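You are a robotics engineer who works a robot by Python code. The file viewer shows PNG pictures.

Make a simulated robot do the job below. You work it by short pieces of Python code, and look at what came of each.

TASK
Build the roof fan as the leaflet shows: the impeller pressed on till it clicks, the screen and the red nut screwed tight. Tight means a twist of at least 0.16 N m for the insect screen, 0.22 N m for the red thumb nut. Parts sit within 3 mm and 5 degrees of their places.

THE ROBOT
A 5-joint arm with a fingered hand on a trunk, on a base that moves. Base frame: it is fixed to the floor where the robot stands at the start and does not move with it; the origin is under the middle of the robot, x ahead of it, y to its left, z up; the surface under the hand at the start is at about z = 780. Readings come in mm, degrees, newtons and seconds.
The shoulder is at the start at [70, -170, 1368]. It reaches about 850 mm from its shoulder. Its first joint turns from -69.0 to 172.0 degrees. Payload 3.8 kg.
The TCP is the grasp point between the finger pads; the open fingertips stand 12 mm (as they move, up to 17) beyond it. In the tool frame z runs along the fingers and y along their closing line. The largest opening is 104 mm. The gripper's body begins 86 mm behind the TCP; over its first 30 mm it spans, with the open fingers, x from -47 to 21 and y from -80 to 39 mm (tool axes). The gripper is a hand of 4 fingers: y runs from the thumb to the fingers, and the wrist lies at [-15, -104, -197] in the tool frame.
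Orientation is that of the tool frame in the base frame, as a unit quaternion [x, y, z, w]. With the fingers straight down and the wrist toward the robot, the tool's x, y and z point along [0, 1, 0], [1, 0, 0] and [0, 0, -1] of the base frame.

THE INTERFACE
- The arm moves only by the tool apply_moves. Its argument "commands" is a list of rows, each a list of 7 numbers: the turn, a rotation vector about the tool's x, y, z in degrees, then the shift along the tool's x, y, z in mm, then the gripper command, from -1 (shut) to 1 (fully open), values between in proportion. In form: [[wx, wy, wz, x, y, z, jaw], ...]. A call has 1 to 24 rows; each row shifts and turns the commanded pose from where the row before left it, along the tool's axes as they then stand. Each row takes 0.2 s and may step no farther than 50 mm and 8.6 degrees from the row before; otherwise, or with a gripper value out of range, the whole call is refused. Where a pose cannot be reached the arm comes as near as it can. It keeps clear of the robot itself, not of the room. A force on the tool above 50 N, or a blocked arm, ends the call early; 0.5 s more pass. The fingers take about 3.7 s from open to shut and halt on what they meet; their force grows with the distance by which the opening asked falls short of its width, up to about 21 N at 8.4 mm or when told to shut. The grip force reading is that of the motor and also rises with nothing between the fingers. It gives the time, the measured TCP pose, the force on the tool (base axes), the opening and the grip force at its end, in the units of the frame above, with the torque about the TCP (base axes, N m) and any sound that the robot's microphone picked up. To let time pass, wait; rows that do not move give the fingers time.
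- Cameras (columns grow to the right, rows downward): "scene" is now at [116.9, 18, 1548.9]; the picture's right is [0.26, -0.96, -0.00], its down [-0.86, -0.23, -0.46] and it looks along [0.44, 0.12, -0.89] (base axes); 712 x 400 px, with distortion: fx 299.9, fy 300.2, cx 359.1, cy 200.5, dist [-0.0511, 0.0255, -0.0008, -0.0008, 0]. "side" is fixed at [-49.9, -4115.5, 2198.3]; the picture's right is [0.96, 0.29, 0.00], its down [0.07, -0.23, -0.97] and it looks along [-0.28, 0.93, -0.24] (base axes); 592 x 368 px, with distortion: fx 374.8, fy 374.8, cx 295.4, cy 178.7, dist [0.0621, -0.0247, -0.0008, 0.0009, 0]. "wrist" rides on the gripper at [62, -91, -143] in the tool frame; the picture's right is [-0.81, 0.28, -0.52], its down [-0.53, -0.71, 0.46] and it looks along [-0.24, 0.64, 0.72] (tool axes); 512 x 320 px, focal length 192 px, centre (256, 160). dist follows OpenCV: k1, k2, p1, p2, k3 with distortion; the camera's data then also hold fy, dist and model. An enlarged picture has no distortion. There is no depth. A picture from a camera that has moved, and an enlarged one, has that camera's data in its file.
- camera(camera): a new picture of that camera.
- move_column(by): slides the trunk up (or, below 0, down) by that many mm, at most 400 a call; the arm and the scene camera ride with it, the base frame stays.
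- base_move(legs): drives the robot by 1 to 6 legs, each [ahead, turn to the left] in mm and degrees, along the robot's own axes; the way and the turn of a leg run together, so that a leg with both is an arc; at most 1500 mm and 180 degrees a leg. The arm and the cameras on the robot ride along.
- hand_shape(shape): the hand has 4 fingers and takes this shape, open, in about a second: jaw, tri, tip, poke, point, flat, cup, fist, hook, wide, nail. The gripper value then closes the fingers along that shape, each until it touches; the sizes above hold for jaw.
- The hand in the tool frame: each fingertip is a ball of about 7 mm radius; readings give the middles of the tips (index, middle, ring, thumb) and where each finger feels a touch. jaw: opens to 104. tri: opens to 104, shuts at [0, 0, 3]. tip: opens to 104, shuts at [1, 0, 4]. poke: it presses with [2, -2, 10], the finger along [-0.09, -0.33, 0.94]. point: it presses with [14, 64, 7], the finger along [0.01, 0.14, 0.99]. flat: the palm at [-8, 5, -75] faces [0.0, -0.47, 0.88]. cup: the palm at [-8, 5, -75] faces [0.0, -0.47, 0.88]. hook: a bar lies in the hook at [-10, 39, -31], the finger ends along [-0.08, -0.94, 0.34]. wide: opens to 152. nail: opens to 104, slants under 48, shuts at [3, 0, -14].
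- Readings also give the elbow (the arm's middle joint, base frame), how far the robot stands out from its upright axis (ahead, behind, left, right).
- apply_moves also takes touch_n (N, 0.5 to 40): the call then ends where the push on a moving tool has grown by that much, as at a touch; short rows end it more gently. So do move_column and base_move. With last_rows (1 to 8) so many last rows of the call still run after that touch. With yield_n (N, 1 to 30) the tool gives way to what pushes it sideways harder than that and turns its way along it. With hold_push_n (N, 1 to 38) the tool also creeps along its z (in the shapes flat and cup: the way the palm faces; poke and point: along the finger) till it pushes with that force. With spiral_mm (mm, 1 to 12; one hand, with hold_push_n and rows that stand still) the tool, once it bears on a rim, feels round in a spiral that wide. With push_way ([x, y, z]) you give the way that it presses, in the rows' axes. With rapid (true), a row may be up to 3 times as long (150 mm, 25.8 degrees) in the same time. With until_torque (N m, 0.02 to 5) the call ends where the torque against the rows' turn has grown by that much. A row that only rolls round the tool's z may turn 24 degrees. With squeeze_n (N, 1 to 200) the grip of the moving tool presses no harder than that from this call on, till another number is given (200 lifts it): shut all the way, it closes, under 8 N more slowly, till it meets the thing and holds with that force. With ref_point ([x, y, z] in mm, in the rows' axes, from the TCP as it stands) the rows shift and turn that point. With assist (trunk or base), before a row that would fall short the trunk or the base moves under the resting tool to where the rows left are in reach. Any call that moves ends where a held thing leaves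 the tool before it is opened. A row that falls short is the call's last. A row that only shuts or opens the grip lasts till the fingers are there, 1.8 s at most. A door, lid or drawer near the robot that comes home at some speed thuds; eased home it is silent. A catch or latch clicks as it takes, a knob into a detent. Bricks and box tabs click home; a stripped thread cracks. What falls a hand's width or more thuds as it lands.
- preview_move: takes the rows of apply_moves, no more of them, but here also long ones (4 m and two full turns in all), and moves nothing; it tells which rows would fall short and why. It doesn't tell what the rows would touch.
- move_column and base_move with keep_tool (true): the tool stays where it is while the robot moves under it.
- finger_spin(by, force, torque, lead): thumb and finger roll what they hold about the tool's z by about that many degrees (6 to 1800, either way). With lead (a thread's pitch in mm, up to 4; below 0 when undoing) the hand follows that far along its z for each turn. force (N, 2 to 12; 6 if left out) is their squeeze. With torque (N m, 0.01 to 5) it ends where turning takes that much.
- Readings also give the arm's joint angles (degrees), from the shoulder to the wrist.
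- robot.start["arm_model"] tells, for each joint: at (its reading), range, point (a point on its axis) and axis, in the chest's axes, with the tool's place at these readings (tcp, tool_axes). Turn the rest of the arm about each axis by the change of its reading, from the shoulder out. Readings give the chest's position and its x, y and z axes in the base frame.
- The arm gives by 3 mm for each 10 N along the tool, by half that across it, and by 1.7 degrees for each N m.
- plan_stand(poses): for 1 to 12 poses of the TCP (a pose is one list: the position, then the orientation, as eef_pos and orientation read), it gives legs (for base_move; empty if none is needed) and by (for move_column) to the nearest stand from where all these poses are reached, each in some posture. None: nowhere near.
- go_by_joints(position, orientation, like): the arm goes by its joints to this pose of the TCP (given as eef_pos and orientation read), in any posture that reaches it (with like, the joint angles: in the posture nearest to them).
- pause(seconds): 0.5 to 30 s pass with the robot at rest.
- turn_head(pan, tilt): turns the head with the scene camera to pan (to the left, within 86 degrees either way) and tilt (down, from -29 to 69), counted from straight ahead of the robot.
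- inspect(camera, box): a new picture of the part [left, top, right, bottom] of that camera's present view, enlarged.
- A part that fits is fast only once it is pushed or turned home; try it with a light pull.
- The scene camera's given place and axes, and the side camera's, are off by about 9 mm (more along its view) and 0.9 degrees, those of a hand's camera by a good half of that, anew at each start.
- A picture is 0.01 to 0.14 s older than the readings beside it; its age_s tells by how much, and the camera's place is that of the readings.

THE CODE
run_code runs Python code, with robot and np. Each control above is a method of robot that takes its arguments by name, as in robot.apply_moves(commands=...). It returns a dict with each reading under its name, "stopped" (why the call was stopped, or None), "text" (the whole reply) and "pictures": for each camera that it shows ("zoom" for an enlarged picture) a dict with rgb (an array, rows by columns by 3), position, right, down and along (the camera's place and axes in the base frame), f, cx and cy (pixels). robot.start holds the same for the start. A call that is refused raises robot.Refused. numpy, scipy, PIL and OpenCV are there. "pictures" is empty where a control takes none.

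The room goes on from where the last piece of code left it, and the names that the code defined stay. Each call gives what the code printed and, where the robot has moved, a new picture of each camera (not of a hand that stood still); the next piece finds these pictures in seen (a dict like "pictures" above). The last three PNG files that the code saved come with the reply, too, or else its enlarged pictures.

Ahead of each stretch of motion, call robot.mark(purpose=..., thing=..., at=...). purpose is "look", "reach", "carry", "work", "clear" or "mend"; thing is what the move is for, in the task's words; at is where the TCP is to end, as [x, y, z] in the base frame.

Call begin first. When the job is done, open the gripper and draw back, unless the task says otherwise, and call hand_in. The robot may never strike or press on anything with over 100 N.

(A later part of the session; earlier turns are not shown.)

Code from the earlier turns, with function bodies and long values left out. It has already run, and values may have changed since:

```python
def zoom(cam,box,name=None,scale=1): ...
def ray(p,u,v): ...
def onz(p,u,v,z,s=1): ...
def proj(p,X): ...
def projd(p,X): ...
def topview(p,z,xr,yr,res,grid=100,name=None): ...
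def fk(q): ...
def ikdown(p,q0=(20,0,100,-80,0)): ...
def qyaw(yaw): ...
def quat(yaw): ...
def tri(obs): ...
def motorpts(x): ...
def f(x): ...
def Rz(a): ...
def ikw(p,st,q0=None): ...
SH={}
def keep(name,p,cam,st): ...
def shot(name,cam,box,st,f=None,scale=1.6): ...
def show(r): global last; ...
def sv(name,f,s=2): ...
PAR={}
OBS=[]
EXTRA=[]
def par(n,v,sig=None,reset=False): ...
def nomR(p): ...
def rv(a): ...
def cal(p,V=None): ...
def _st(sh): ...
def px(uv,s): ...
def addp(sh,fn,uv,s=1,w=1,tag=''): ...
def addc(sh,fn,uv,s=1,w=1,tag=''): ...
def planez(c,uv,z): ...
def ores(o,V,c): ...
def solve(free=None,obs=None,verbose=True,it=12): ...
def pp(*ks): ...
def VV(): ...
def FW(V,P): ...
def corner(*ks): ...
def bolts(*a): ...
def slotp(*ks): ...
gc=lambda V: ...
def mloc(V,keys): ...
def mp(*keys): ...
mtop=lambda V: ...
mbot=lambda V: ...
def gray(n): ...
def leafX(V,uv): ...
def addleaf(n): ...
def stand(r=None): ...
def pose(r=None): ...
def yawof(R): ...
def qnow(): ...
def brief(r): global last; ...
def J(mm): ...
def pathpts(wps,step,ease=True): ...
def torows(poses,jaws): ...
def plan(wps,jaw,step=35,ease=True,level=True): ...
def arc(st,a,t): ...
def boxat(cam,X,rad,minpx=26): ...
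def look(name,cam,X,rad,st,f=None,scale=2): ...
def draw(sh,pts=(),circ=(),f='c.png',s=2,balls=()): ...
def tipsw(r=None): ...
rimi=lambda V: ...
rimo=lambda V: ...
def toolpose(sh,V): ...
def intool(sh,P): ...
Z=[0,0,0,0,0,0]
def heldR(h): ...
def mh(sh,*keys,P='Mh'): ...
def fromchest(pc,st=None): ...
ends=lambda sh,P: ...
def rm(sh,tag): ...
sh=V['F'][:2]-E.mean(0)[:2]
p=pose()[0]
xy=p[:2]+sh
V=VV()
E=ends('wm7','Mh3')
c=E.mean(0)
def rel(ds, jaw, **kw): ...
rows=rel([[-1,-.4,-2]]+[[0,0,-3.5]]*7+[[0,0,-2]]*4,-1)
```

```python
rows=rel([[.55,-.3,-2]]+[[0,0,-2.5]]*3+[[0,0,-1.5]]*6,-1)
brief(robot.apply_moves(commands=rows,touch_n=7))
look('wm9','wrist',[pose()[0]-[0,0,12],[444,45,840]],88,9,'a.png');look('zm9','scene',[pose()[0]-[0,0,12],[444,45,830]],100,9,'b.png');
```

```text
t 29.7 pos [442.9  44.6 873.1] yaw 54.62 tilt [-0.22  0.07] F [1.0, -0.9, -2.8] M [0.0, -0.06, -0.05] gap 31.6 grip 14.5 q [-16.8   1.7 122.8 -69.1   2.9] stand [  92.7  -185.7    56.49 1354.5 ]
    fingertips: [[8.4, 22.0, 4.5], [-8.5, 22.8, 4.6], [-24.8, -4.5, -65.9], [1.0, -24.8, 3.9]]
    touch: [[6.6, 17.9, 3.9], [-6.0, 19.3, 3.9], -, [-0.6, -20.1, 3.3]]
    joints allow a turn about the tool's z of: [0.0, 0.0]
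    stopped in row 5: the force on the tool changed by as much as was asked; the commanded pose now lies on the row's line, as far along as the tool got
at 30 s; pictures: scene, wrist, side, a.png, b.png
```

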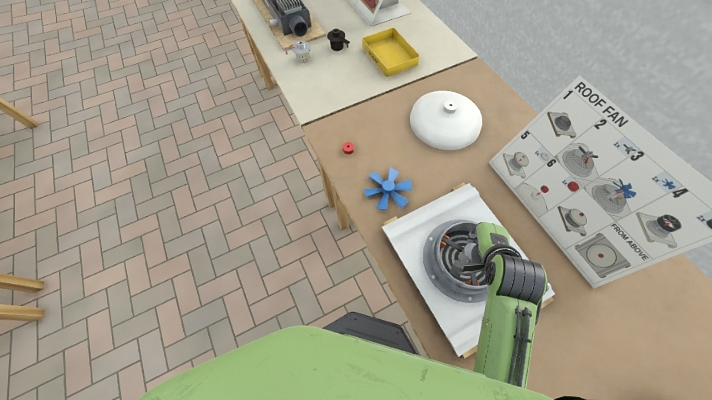

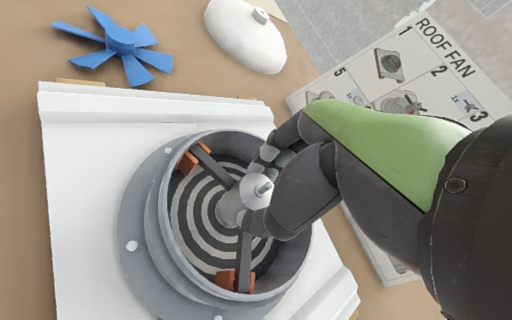

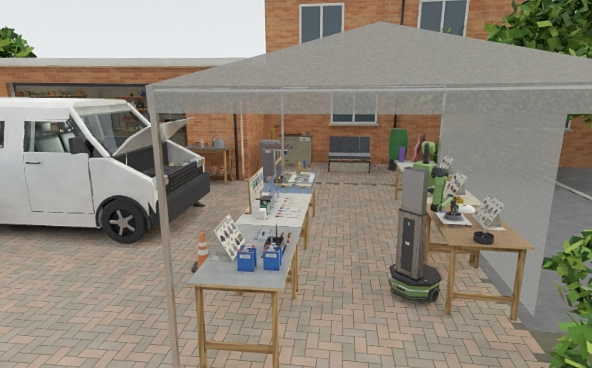

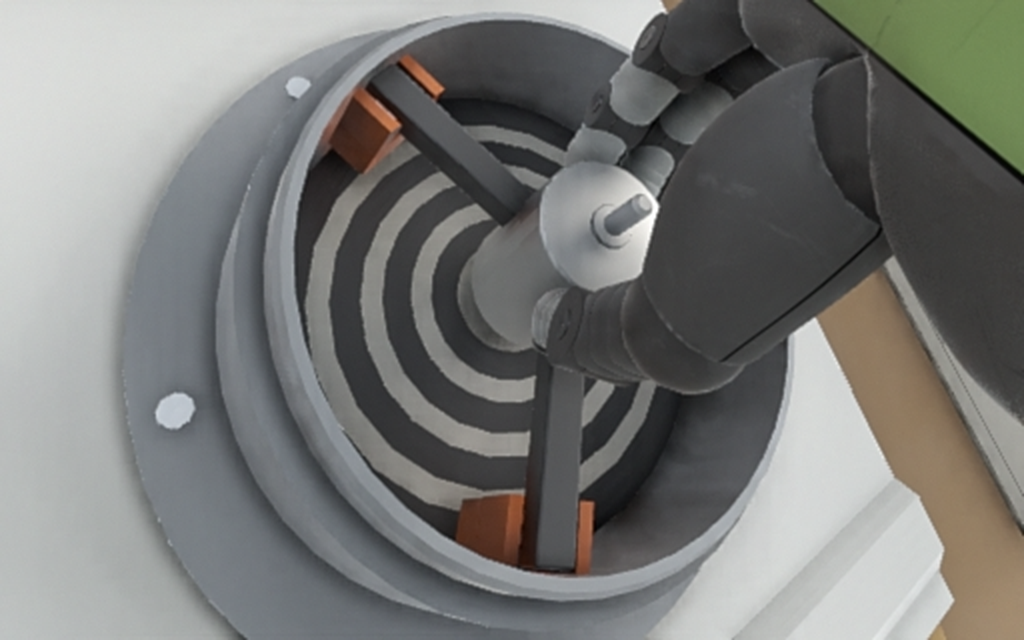

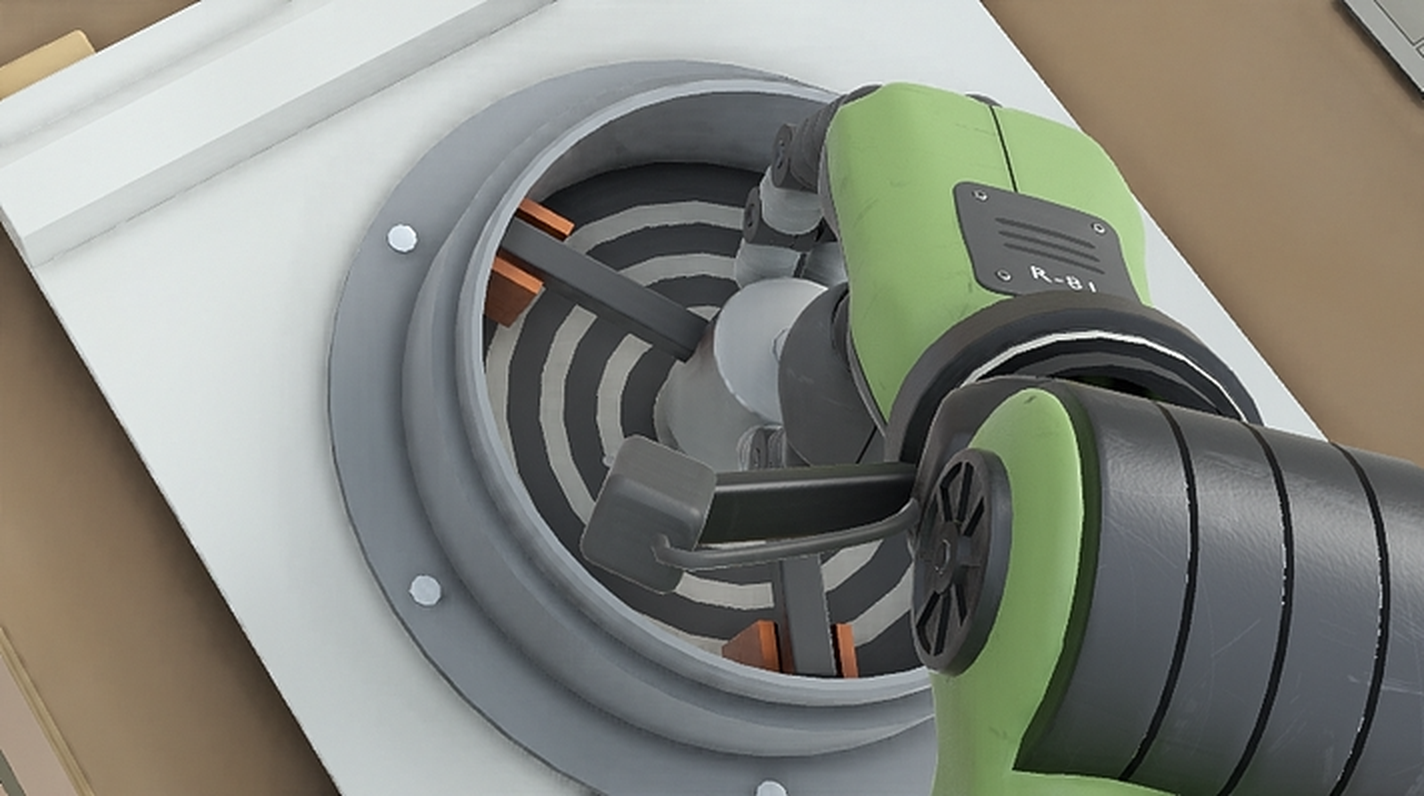

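```python
V=VV()
look('wa9','wrist',FW(V,[rv([0,0,120])@[66,0,38]]),20,9,'a.png');look('wb9','wrist',FW(V,[rv([0,0,240])@[66,0,38]]),20,9,'b.png')
sd=zoom('side',boxat('side',[444,45,860],110),'c.png',2)
```

```text
at 30 s; pictures: a.png, b.png, c.png
```

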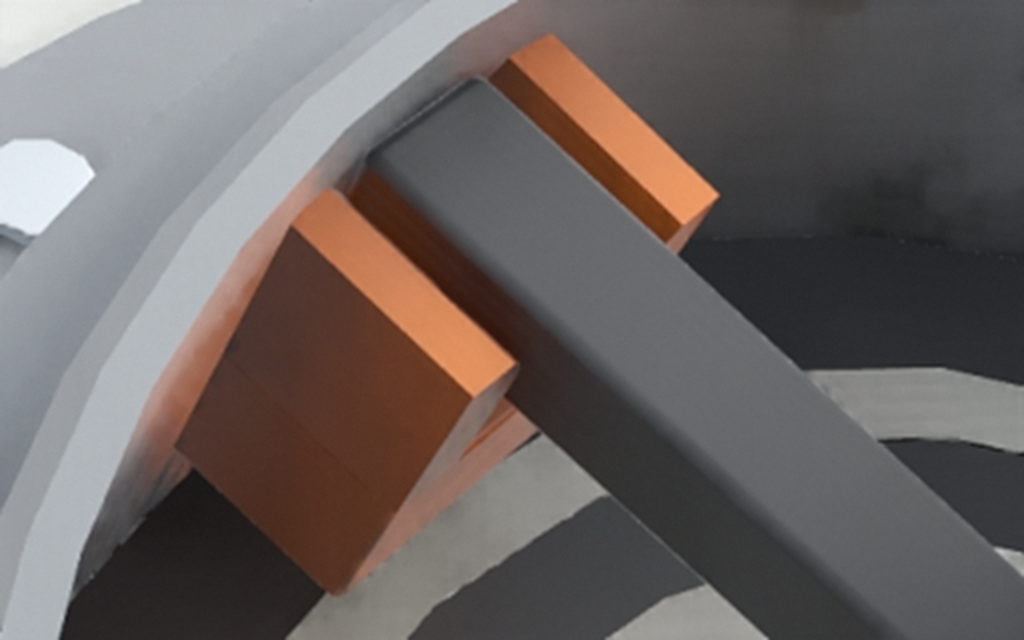

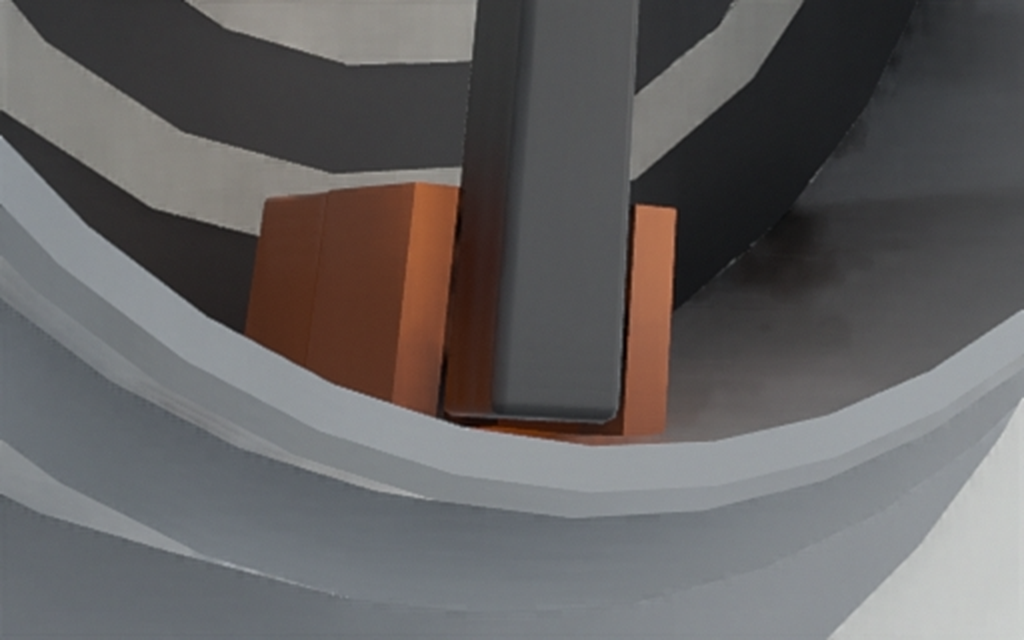

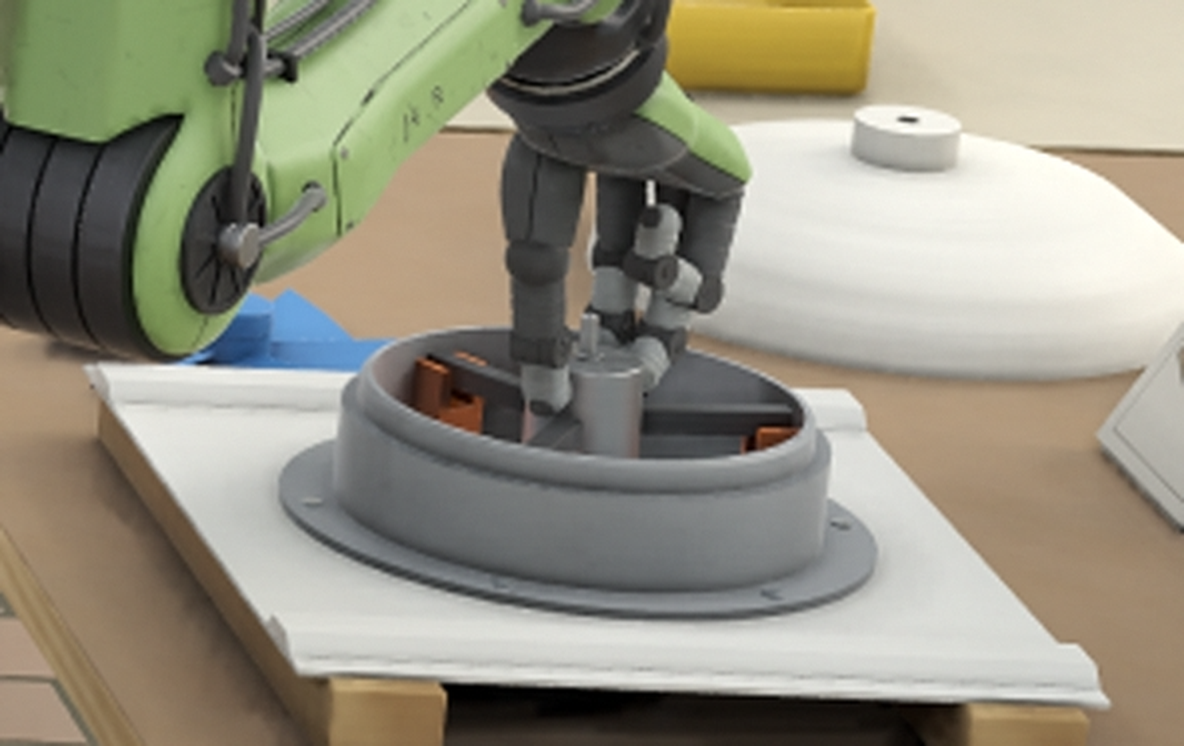

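```python
addp('wm9',bolts(120,180),[(298,87),(174,411)],2,tag='bo')
addp('wa9',slotp((120,1,0),(120,1,1),(120,-1,1)),[(335,595),(473,397),(720,195)],2,w=.5,tag='sl')
addp('wb9',slotp((240,-1,1),(240,-1,0),(240,1,1)),[(415,182),(265,200),(677,208)],2,w=.5,tag='sl')
SH['zm9']['st']=9
addp('zm9',bolts(120,180),[(402,238),(425,590)],2,tag='bo');addp('zm9',slotp((120,1,0),(240,-1,1),(240,1,1),(120,-1,1)),[(507,327),(757,620),(850,624),(574,226)],2,tag='sl')
par('Mw',[444,45,832,130,0,0],reset=True)
def mw(*keys,P='Mw'): return lambda V:mloc(V,keys)@heldR(V[P]).T+V[P][:3]
addp('wm9',mw('sh'),[(644,204)],2,tag='mw')
addp('wa9',mw((0,1,1),(0,-1,1)),[(369,153),(479,73)],2,w=.5,tag='mw')
addp('wb9',mw((1,-1,1),(1,1,1),(1,-1,0)),[(491,420),(618,423),(445,415)],2,w=.5,tag='mw')
look('zl9','scene',[[690,290,785],[730,-123,785],[800,300,1047]],10,9);addleaf('zl9')
solve(verbose=.8);pp('Mw','F','nt_wrist9','slot')
V=VV();E=np.array([mw((k,1,0),(k,-1,0))(V).mean(0) for k in (0,1,2)])
for e,a in zip(E,(120,240,0)): print(Rz(V['F'][3]+a).T@(e-V['F'][:3]))
print(toolpose('wm9',V)[0], mw('top')(V))
draw('wm9',pts=mw('sh','top',*[(k,s_,l) for k in (0,1,2) for s_ in (1,-1) for l in (0,1)])(V),f='a.png',circ=[(*V['Mw'][:3],19.8),(*mw('top')(V)[0],19.8)])
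```

```text
zl9 69
wb0/g:1.1 z20/sl:0.9 wm1/mb:1.2 zb3/ri:1.0 zb3/ro:1.0 wt3/tips:1.0 wm7/ri:1.0 wa9/sl:1.0 wb9/sl:0.9 wb9/mw:1.1
Mw [444.43  45.02 834.39 129.51  -1.22  -3.52] +- [1.1  0.73 1.63 0.31 0.72 1.75]
F [443.77  45.51 814.24   9.59] +- [0.78 0.65 1.46 0.11]
nt_wrist9 [ 0.31 -0.61 -0.36] +- [0.54 0.55 0.54]
slot [60.06 11.   13.95 43.37  5.52 27.5 ] +- [0.16 0.07 0.74 0.75 0.25 0.85]
[73.75  0.32 35.99]
[73.81 -0.6  39.96]
[72.87  0.   44.26]
[443.37  43.75 872.79] [[441.54  46.02 881.28]]
at 30 s; pictures: a.png
```

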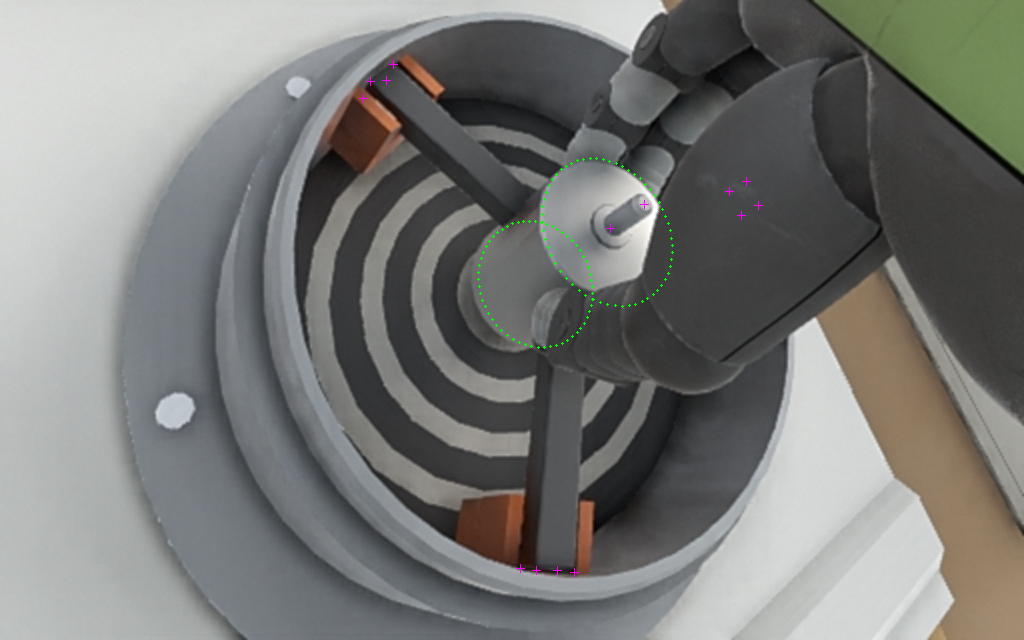

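```python
look('wc9','wrist',[[444,45,835],[444,45,895]],28,9,'a.png');look('zc9','scene',[[444,45,835],[444,45,885],[410,85,855]],25,9,'b.png')
shot('s9','side',[448,208,466,222],9,'c.png',2);print(SH['s9']['f'],sd['f'])
```

```text
5927.5 5422.6
at 30 s; pictures: a.png, b.png, c.png
```

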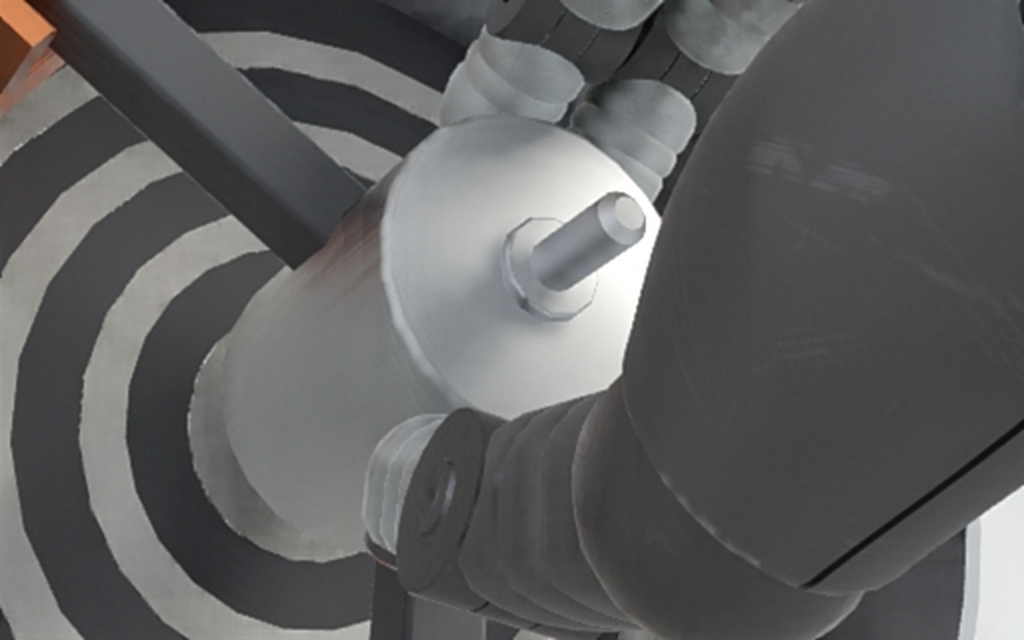

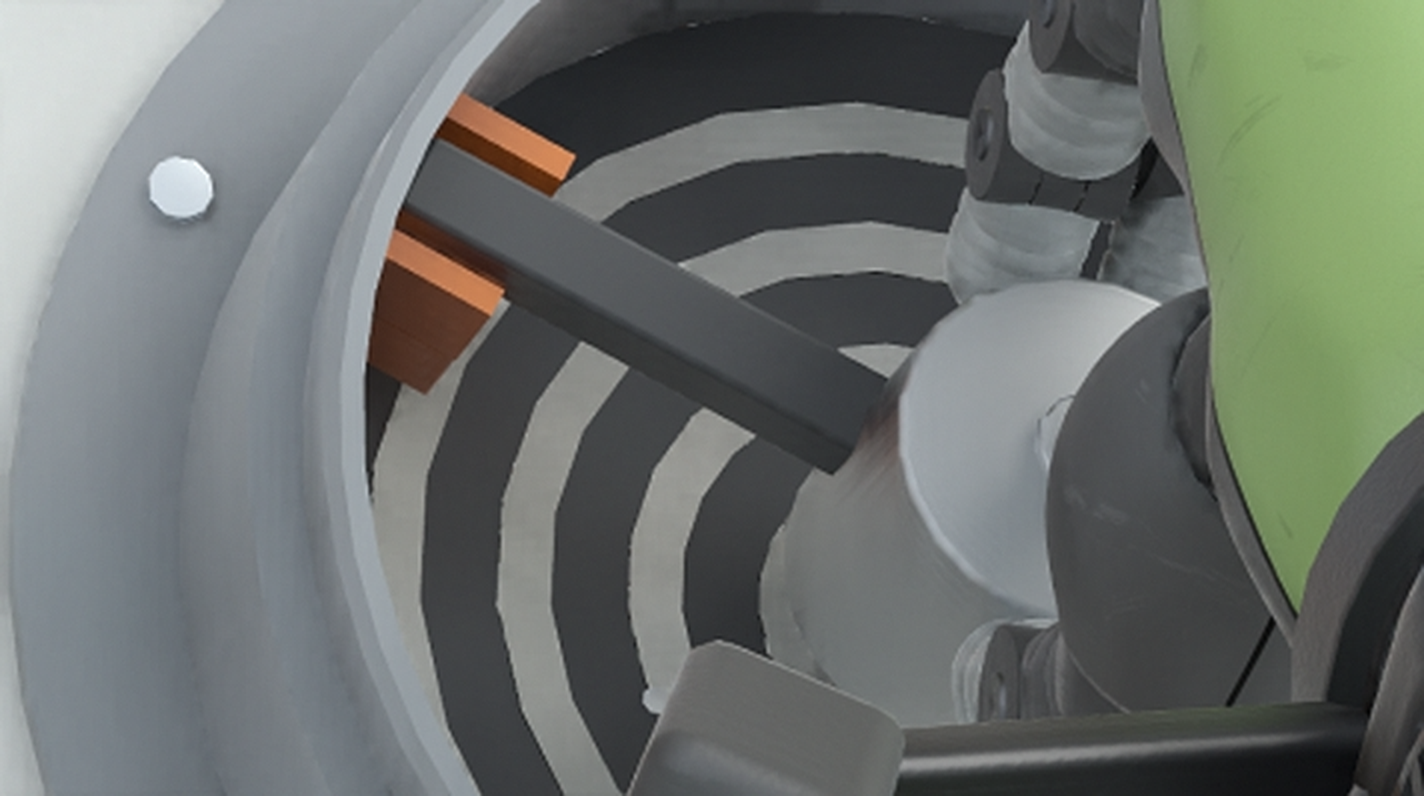

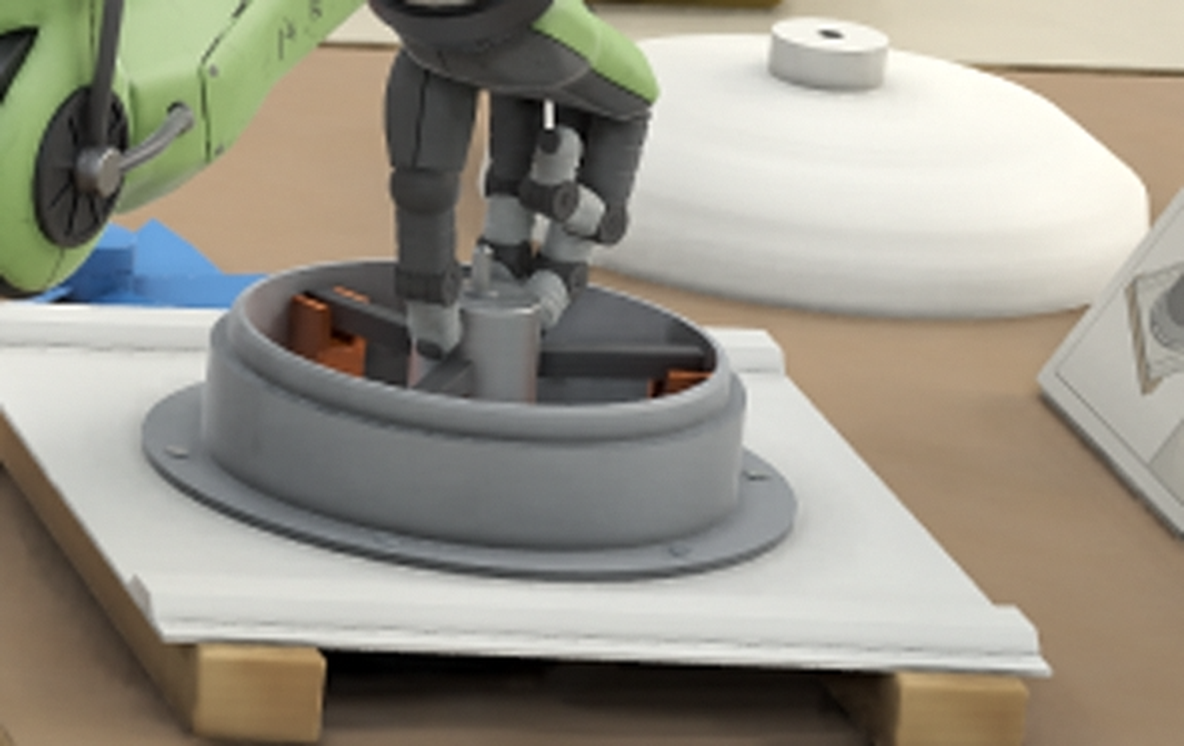

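```python
_ores0=ores
def ores(o,V,c):
    if o['k']!='l': return _ores0(o,V,c)
    P=proj(c,np.array(o['fn'](V)));A=P[:-1];D=np.diff(P,axis=0);L=np.linalg.norm(D,axis=1);T=D/L[:,None]
    E=o['uv'][:,None,:]-A[None];s=np.clip((E*T).sum(-1),0,L);i=np.linalg.norm(E-s[...,None]*T,axis=-1).argmin(1);e=E[np.arange(len(i)),i]
    return e[:,0]*T[i,1]-e[:,1]*T[i,0]
def addl(sh,fn,uv,s=1,w=1,tag=''): _st(sh);OBS.append(dict(k='l',sh=sh,fn=fn,uv=px(uv,s),w=w,tag=tag))
TT=np.linspace(0,2*np.pi,97);UC=np.c_[np.cos(TT),np.sin(TT),0*TT]
def bodyc(P,fr): # circle (r,z) on a posed body
    return lambda V:(UC*fr(V)[0]+[0,0,fr(V)[1]])@heldR(V[P]).T+V[P][:3]
mt_=bodyc('Mw',lambda V:(V['mot'][6],V['mot'][4]));mb_=bodyc('Mw',lambda V:(V['mot'][6],0))
addl('wc9',mt_,[(381,240),(490,115),(395,325),(430,380),(600,150),(420,143)],2,.5,'mw');addl('wc9',mb_,[(222,410),(232,452),(270,508)],2,.4,'mw')
addp('wc9',mw('sh'),[(629,213)],2,tag='mw')
addl('wc9',lambda V:np.array([[0,4.58,19.9],[73,4.58,19.9]])@heldR(V['Mw']).T+V['Mw'][:3],[(293,268),(102,97)],2,.5,'mw')
addl('zc9',mt_,[(898,430),(1065,279),(935,545),(1000,600),(950,313)],2,.5,'mw');addl('zc9',mb_,[(783,560),(805,640)],2,.3,'mw')
addl('zc9',lambda V:np.array([[0,4.58,19.9],[73,4.58,19.9]])@heldR(V['Mw']).T+V['Mw'][:3],[(834,475),(580,341)],2,.5,'mw')
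addl('zc9',lambda V:np.array([[0,-4.58,29.1],[73,-4.58,29.1]])@heldR(V['Mw']).T+V['Mw'][:3],[(885,378),(552,197)],2,.5,'mw')
addp('zc9',bolts(120),[(181,187)],2,.5,'bo');addp('zc9',slotp((120,1,0),(120,-1,1)),[(426,395),(577,158)],2,.5,'sl')
solve(verbose=.8);pp('Mw','F','nt_wrist9')
V=VV();E=np.array([mw((k,1,0),(k,-1,0))(V).mean(0) for k in (0,1,2)])
for e,a in zip(E,(120,240,0)): print(Rz(V['F'][3]+a).T@(e-V['F'][:3]))
print(toolpose('wm9',V)[0], mw('top')(V))
```

```text
wb0/g:1.1 z20/sl:0.9 wm1/mb:1.2 zb3/ri:1.0 zb3/ro:1.0 wt3/tips:1.0 wm7/ri:1.0 wa9/sl:1.1 wb9/sl:0.9 wb9/mw:1.5 wc9/mw:0.9 wc9/mw:0.9 zc9/mw:0.9 zc9/mw:1.0 zc9/mw:1.0 zc9/bo:0.9 zc9/sl:1.0
Mw [443.42  44.74 833.01 129.44  -1.74  -1.41] +- [0.77 0.69 1.12 0.23 0.34 0.48]
F [443.73  45.48 814.33   9.58] +- [0.78 0.65 1.44 0.11]
nt_wrist9 [ 0.32 -0.65 -0.37] +- [0.53 0.54 0.54]
[73.9   0.53 35.81]
[73.93 -0.91 40.14]
[72.71 -0.15 40.11]
[443.38  43.72 872.8 ] [[442.27  46.16 879.85]]
at 30 s; pictures: none, as the robot has not moved
```

```python
rows=rel([[1.1,-.1,0],[0,0,-1]]+[[0,0,-1.6]]*9,-1)
brief(robot.apply_moves(commands=rows,touch_n=9))
look('wm10','wrist',[pose()[0]-[0,0,12],[444,45,840]],88,10,'a.png');shot('s10','side',[448,208,466,222],10,'c.png',2);
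```

```text
t 32.1 pos [444.2  44.6 863. ] yaw 54.61 tilt [-0.    0.36] F [-1.2, 0.1, 6.3] M [0.02, 0.03, 0.03] gap 31.9 grip 14.1 q [-17.2   1.8 120.6 -66.2   3. ] stand [  92.8  -185.9    56.48 1354.  ]
    fingertips: [[8.4, 22.0, 4.5], [-9.2, 22.8, 3.6], [-24.8, -4.5, -65.9], [1.0, -24.8, 3.9]]
    touch: [[6.1, 16.8, 5.3], [-6.7, 17.6, 3.8], -, [0.4, -20.7, 2.8]]
    joints allow a turn about the tool's z of: [0.0, 0.0]
at 32 s; pictures: scene, wrist, side, a.png, c.png
```

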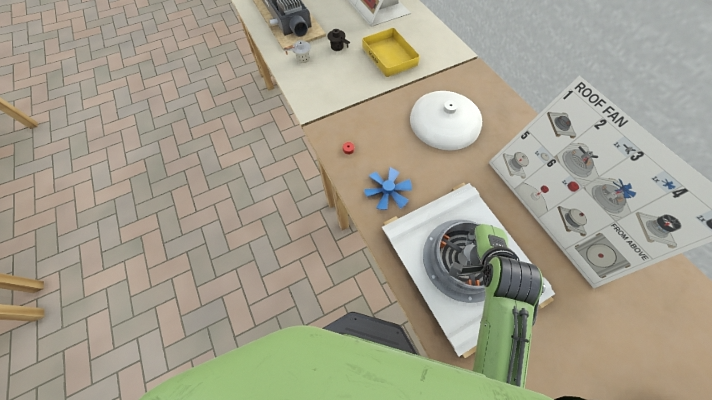

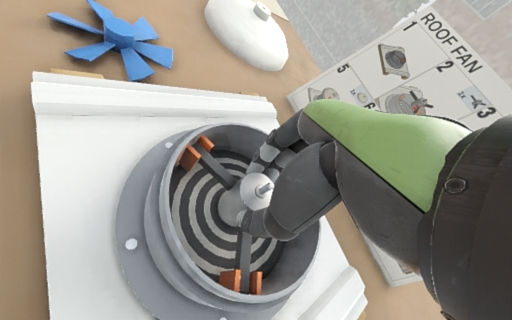

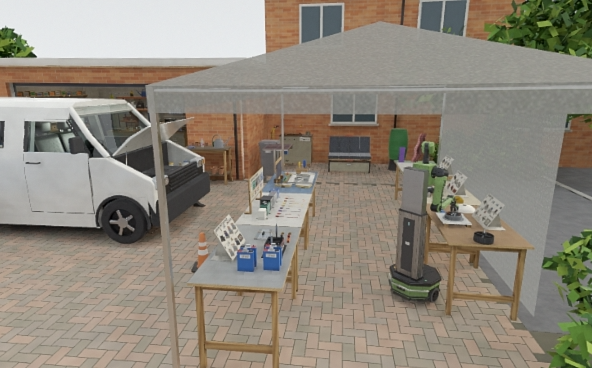

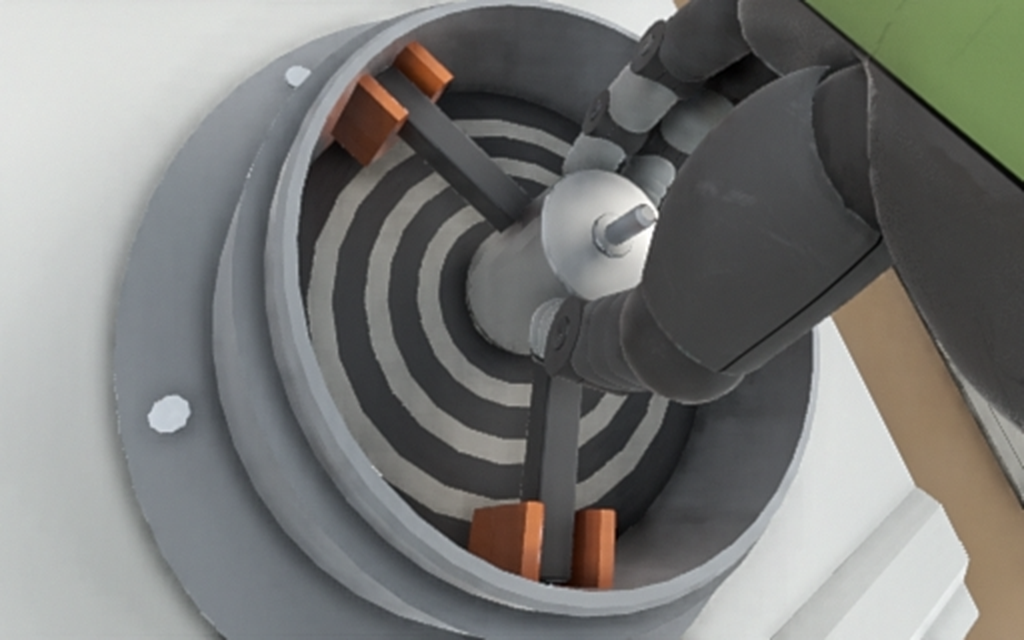

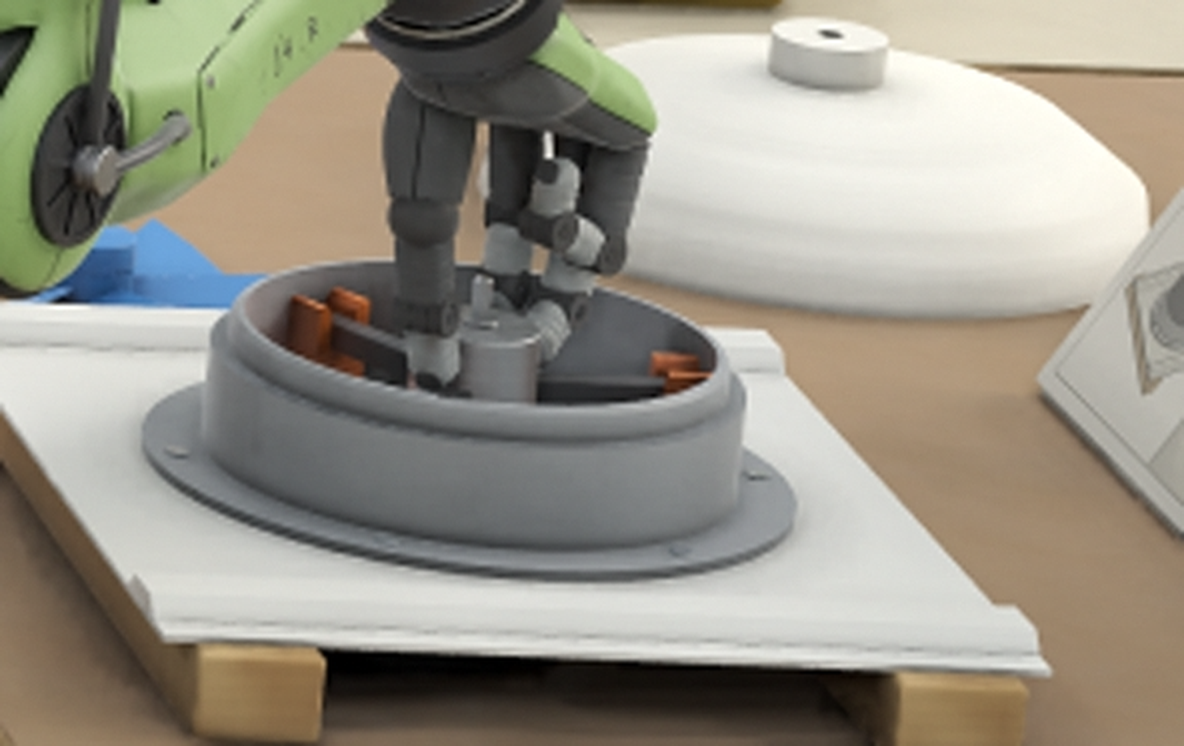

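```python
addp('wm10',bolts(120,180),[(298,76),(169,414)],2,tag='bo')
addp('wm10',slotp((120,1,0),(120,-1,1),(240,-1,1),(240,1,1),(240,-1,0)),[(366,166),(454,77),(525,502),(615,510),(476,509)],2,tag='sl')
look('wi10','wrist',[332,298,795],80,10,'a.png');look('wh10','wrist',[600,485,810],135,10)
sv('zi6','b.png');sv('zi3','c.png')
```

```text
at 32 s; pictures: a.png, b.png, c.png
```

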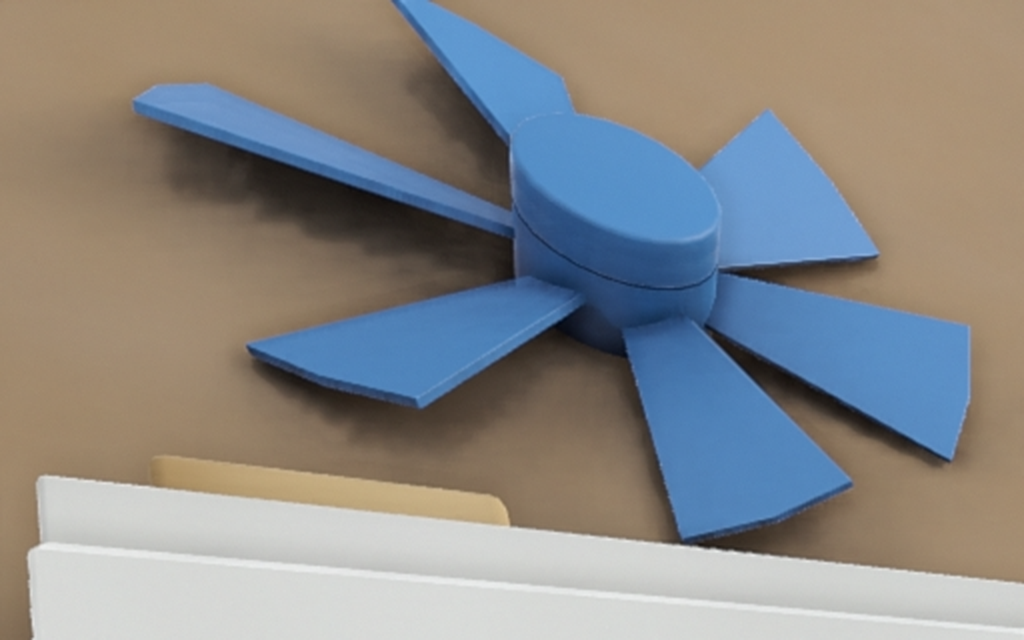

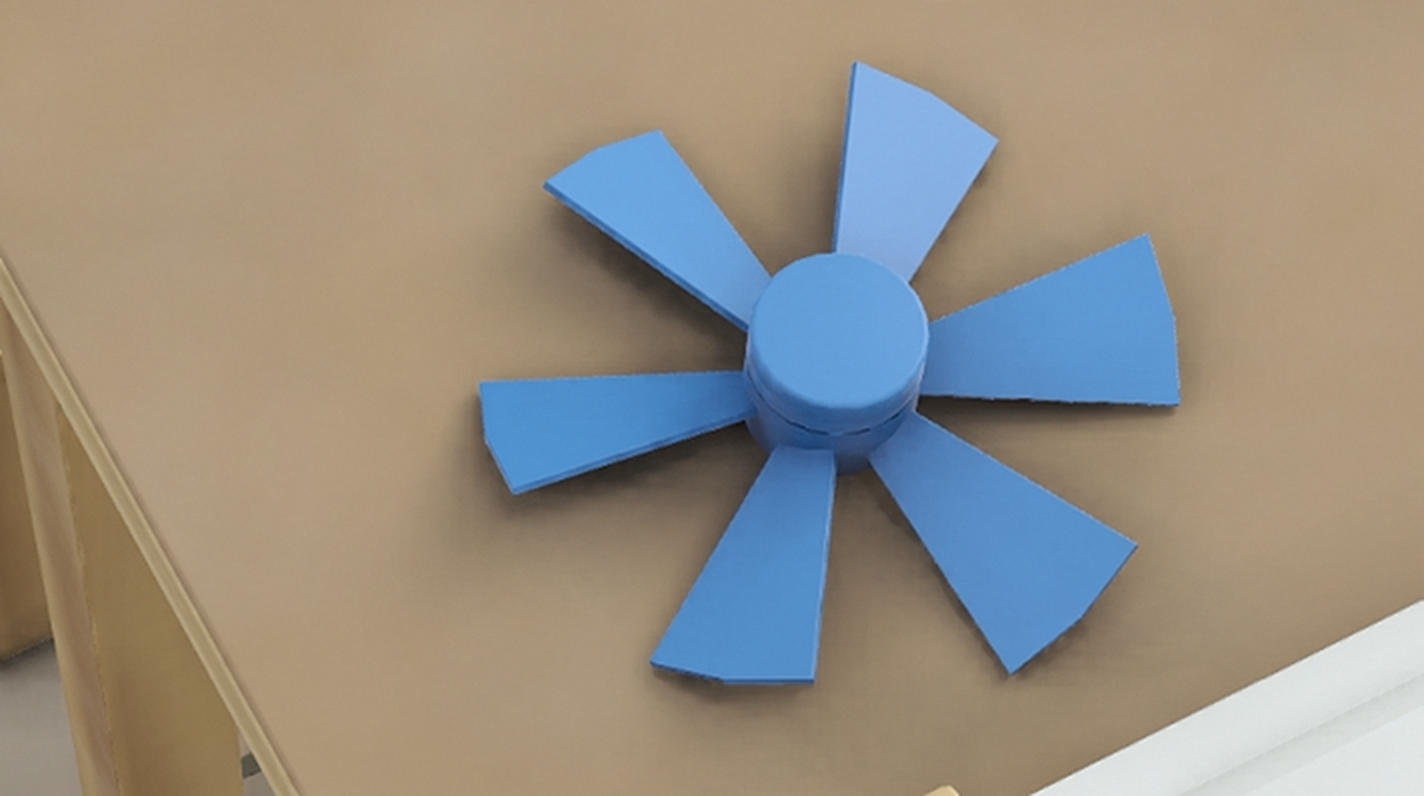

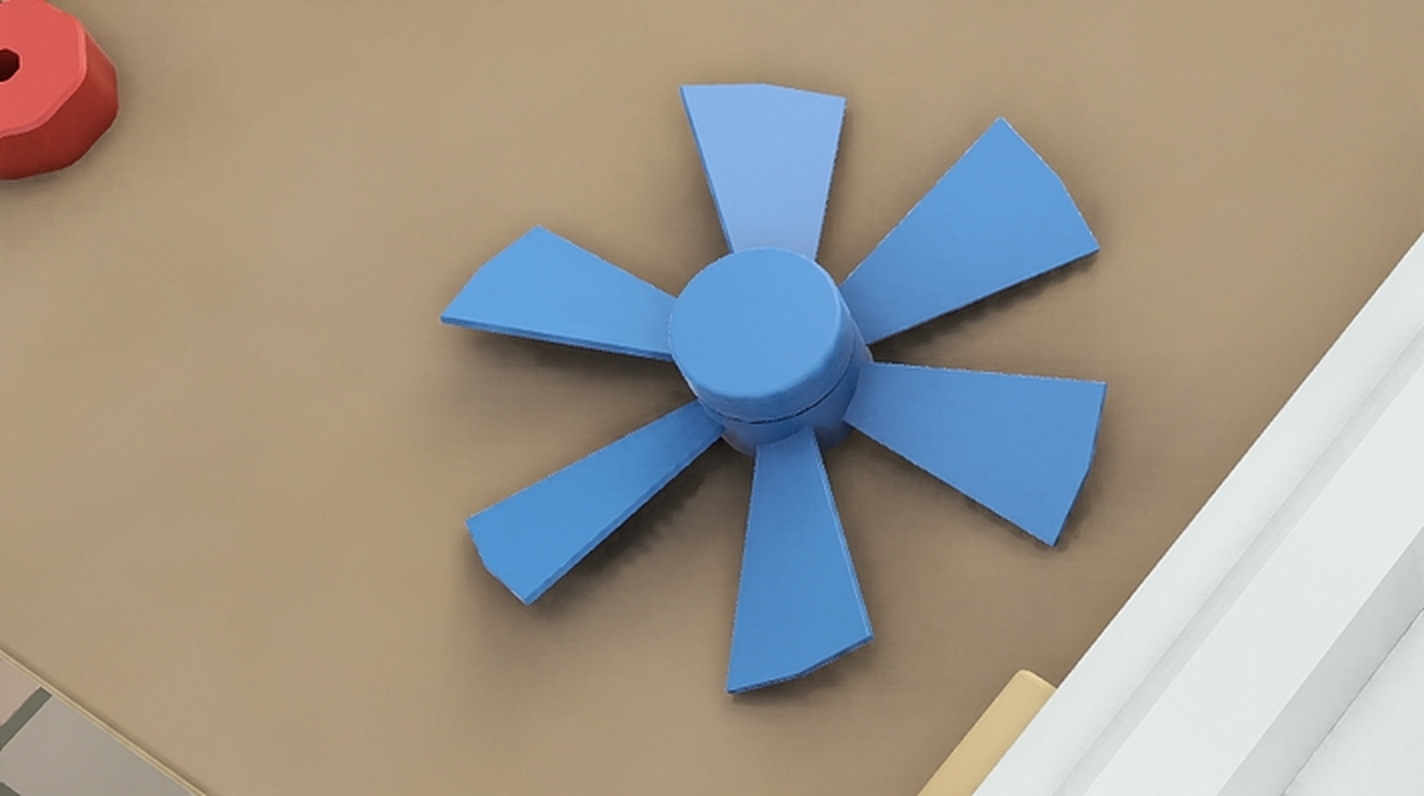

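```python
par('I',[332,298,781,-8,0,0],np.array([1e3,1e3,1e3,1e3,.1,.1]));par('imp',[66,15,17,3,18,30,20]);EXTRA.append(lambda V:(V['I'][2]-V['tz'])/0.3)
def iloc(V,keys):
    L,w,zA,zB=V['imp'][:4];return np.array([rv([0,0,60*k])@[L,s*w,zA if s>0 else zB] for k,s in keys])
def posed(P,fn): return lambda V:fn(V)@heldR(V[P]).T+V[P][:3]
def ib(ks,P='I'): return posed(P,lambda V:iloc(V,[(k,s) for k in ks for s in (1,-1)]))
addp('zi0',ib([0,1,2,3,4,5]),[(634,59),(752,124),(373,146),(492,98),(288,401),(308,299),(487,574),(385,542),(760,476),(663,568),(827,215),(843,351)],1.6,.7,'i')
addp('zi3',ib([1,0,5,4,3,2]),[(681,86),(847,98),(1001,116),(1100,249),(1107,382),(1054,545),(871,635),(728,691),(524,601),(466,521),(441,318),(539,225)],2,.7,'i')
addp('zi6',ib([1,0,5,4,3,2]),[(855,61),(998,141),(1147,235),(1180,404),(1137,545),(1010,673),(814,680),(650,661),(514,491),(479,382),(544,185),(661,130)],2,.7,'i')
addp('wi10',ib([1,0,5,4,3]),[(768,109),(879,255),(970,325),(950,460),(853,483),(682,539),(418,399),(246,346),(133,100),(207,83)],2,.7,'i')
itop=bodyc('I',lambda V:(V['imp'][4]-.4,V['imp'][5]-.4));iseam=bodyc('I',lambda V:(V['imp'][4],V['imp'][6]));ibot=bodyc('I',lambda V:(V['imp'][4],0))
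addl('wi10',itop,[(560,112),(640,131),(700,175),(660,243),(580,222),(530,182),(516,128)],2,.5,'it');addl('wi10',iseam,[(660,289),(580,267),(535,235),(705,281)],2,.5,'is');addl('wi10',ibot,[(600,350),(570,338)],2,.3,'ib')
addl('zi3',itop,[(765,247),(671,325),(700,267),(820,266),(750,398)],2,.5,'it');addl('zi3',iseam,[(760,423),(820,402)],2,.5,'is')
addl('zi6',itop,[(840,253),(749,330),(929,335),(778,272),(900,274),(838,407)],2,.5,'it');addl('zi6',iseam,[(838,434),(790,422),(890,418)],2,.5,'is')
solve(verbose=1.1);pp('I','imp','F','tz','mt_wrist','mr_wrist')
I=PAR['I']['v']
for z in (808,850,900,930):
    a=ikw([I[0],I[1],z],stand());print(z,a[0],a[1],a[2],a[3][0],a[4])
```

```text
wm1/mb:1.2 wb9/mw:1.5 wi10/ib:1.2
I [338.47 301.46 780.95  -6.9    0.03   0.02] +- [1.11 1.12 1.18 0.13 0.09 0.09]
imp [65.93 15.52 16.16  2.66 17.3  28.08 17.99] +- [0.18 0.09 0.99 1.01 0.22 1.02 1.06]
F [443.78  45.28 813.84   9.61] +- [0.73 0.61 1.36 0.11]
tz [780.91] +- [1.15]
mt_wrist [-0.35  1.53  1.92] +- [0.67 0.68 0.94]
mr_wrist [-0.05  0.5  -0.1 ] +- [0.1 0.1 0.1]
808 [ 16.07 -20.2   68.   -52.91 -33.45] 0.007994893469520658 90.11918331707635 [ 239.41  -59.03 1056.07] [ 541.98   64.31 -546.  ]
850 [ 15.72 -21.63  76.75 -62.26 -36.11] 0.007994893469454081 92.84702113103876 [ 231.37  -56.87 1058.27] [ 541.98   64.31 -504.  ]
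900 [ 17.03 -23.    84.73 -72.66 -38.33] 1.935351240001414 95.88946254226371 [ 228.31  -47.88 1063.89] [ 541.98   64.31 -454.  ]
930 [ 18.9  -23.    88.13 -78.35 -37.73] 9.70120308761873 96.25694475462882 [ 233.52  -40.02 1067.97] [ 541.98   64.31 -424.  ]
at 32 s; pictures: none, as the robot has not moved
```

```python
p=pose()[0]
rows=plan([[p[0],p[1],890],[p[0],p[1],918],[390,175,905],[338.5,301.5,875],[338.5,301.5,838]],J(56),step=28)
print(len(rows),np.abs(np.array(rows)).max(0))
P=pathpts([[p[0],p[1],890],[p[0],p[1],918],[390,175,905],[338.5,301.5,875],[338.5,301.5,838]],28);print(P)
pv=robot.preview_move(commands=rows);print(pv['text'])
if 'every row' in pv['text']:
    robot.mark(purpose='clear',thing='motor',at=[p[0],p[1],905])
    brief(robot.apply_moves(commands=[Z+[J(56)]]))
    robot.mark(purpose='reach',thing='impeller',at=[338.5,301.5,807])
    brief(robot.apply_moves(commands=rows))
    look('wi11','wrist',[338,301,797],72,11,'a.png');look('zm11','scene',[444,45,850],95,11,'b.png')
```

```text
17 [ 0.02  0.01  4.34 19.25 22.1  17.68  0.08]
[[444.2   44.6  873.45]
 [444.2   44.6  887.79]
 [444.12  44.79 905.47]
 [437.16  61.55 912.95]
 [428.37  82.68 913.43]
 [418.9  105.46 911.93]
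 [408.98 129.37 909.36]
 [398.81 153.95 906.1 ]
 [388.61 178.7  902.17]
 [378.59 203.13 897.65]
 [368.93 226.77 892.66]
 [359.83 249.12 887.29]
 [351.52 269.52 881.05]
 [344.34 287.16 873.34]
 [339.17 299.86 862.44]
 [338.5  301.5  848.45]
 [338.5  301.5  838.  ]]
would fall short: row 8, 9, 10, 11, 12, 13, 14, 15 (row 8: the arm would meet the robot's body; short by 28.0 mm and 4.0 degrees; no clear posture reaches the last pose from here; with assist the robot looks for a place from which the rows are in reach)
fingertips at the last pose, as now bent (base frame): [[331.0, 324.0, 827.0], [348.0, 324.0, 827.0], [365.0, 299.0, 897.0], [340.0, 277.0, 829.0]]
at 32 s; pictures: scene, wrist, side
```

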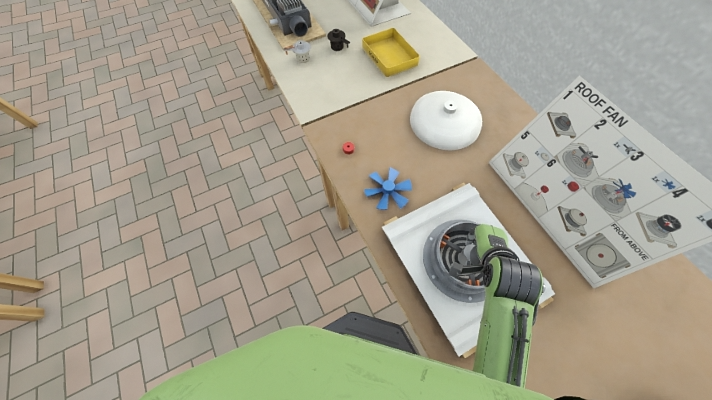

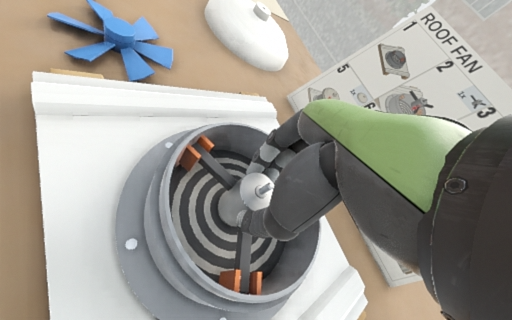

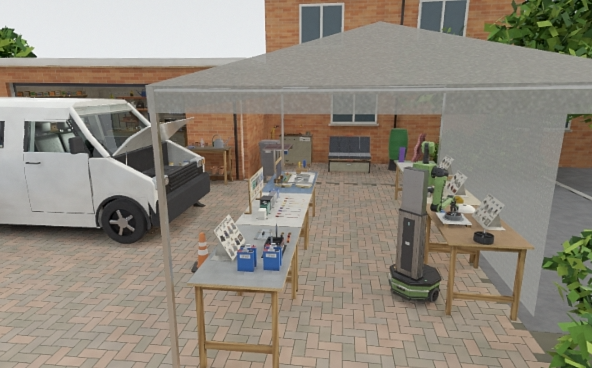

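```python
def go(wps,jaw,step=30,**kw):
    rows=plan(wps,jaw,step)
    while np.linalg.norm(np.array(rows)[:,:3],axis=1).max()>8.5 and len(rows)<24:
        step*=.9;rows=plan(wps,jaw,step)
    pv=robot.preview_move(commands=rows)
    if 'every row' not in pv['text']: raise Exception(pv['text'])
    r=brief(robot.apply_moves(commands=rows,**kw))
    if r['stopped'] and 'touch_n' not in kw: raise Exception(r['stopped'])
    return r
p=pose()[0]
robot.mark(purpose='clear',thing='motor',at=[p[0],p[1],912])
brief(robot.apply_moves(commands=[Z+[J(56)]]+plan([[p[0],p[1],916]],J(56),step=20)))
robot.mark(purpose='reach',thing='impeller',at=[338.5,301.5,807])
brief(robot.base_move(legs=[[0,17.5]]))
go([[345,260,900],[338.5,301.5,875],[338.5,301.5,838]],J(54),28)
look('wi11','wrist',[338,301,797],72,11,'a.png');look('zi11','scene',[338,301,805],80,11,'b.png');shot('s11','side',[448,208,466,222],11,'c.png',2);
```

```text
t 35.2 pos [444.8  43.6 912.8] yaw 54.11 tilt [-0.18 -0.18] F [-0.2, 0.3, -0.2] M [0.01, -0.01, 0.02] gap 55.8 grip 0.1 q [-15.    2.2 129.6 -77.9   3.6] stand [  93.3  -185.5    56.48 1353.9 ]
    fingertips: [[8.7, 35.4, 4.0], [-8.6, 35.0, 4.3], [-25.1, -7.1, -55.1], [-0.3, -35.9, 3.2]]
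    joints allow a turn about the tool's z of: [0.0, 0.0]
t 36.7 pos [356.1 141.2 912.7] yaw 72.06 tilt [-0.26 -0.19] F [0.2, 0.0, 0.4] M [-0.01, -0.01, 0.01] gap 55.8 grip 0.1 q [-15.    2.2 129.5 -77.8   3.6] stand [  92.5  -186.2    74.37 1354.8 ]
    fingertips: [[8.7, 35.4, 4.0], [-8.6, 35.0, 4.3], [-25.1, -7.1, -55.1], [-0.3, -35.9, 3.2]]
t 39.2 pos [338.6 301.4 836.5] yaw 82.43 tilt [0.01 0.11] F [1.0, 0.4, -0.6] M [0.01, 0.03, -0.03] gap 54.6 grip 0.2 q [  8.3  -5.5  89.5 -61.1  -9.1] stand [  94.4  -185.4    74.32 1354.5 ]
    fingertips: [[8.8, 34.3, 3.3], [-9.2, 34.0, 4.3], [-25.1, -7.1, -55.1], [-0.3, -35.9, 3.2]]
    joints allow a turn about the tool's z of: [0.0, 0.0]
at 39 s; pictures: scene, wrist, side, a.png, b.png, c.png
```

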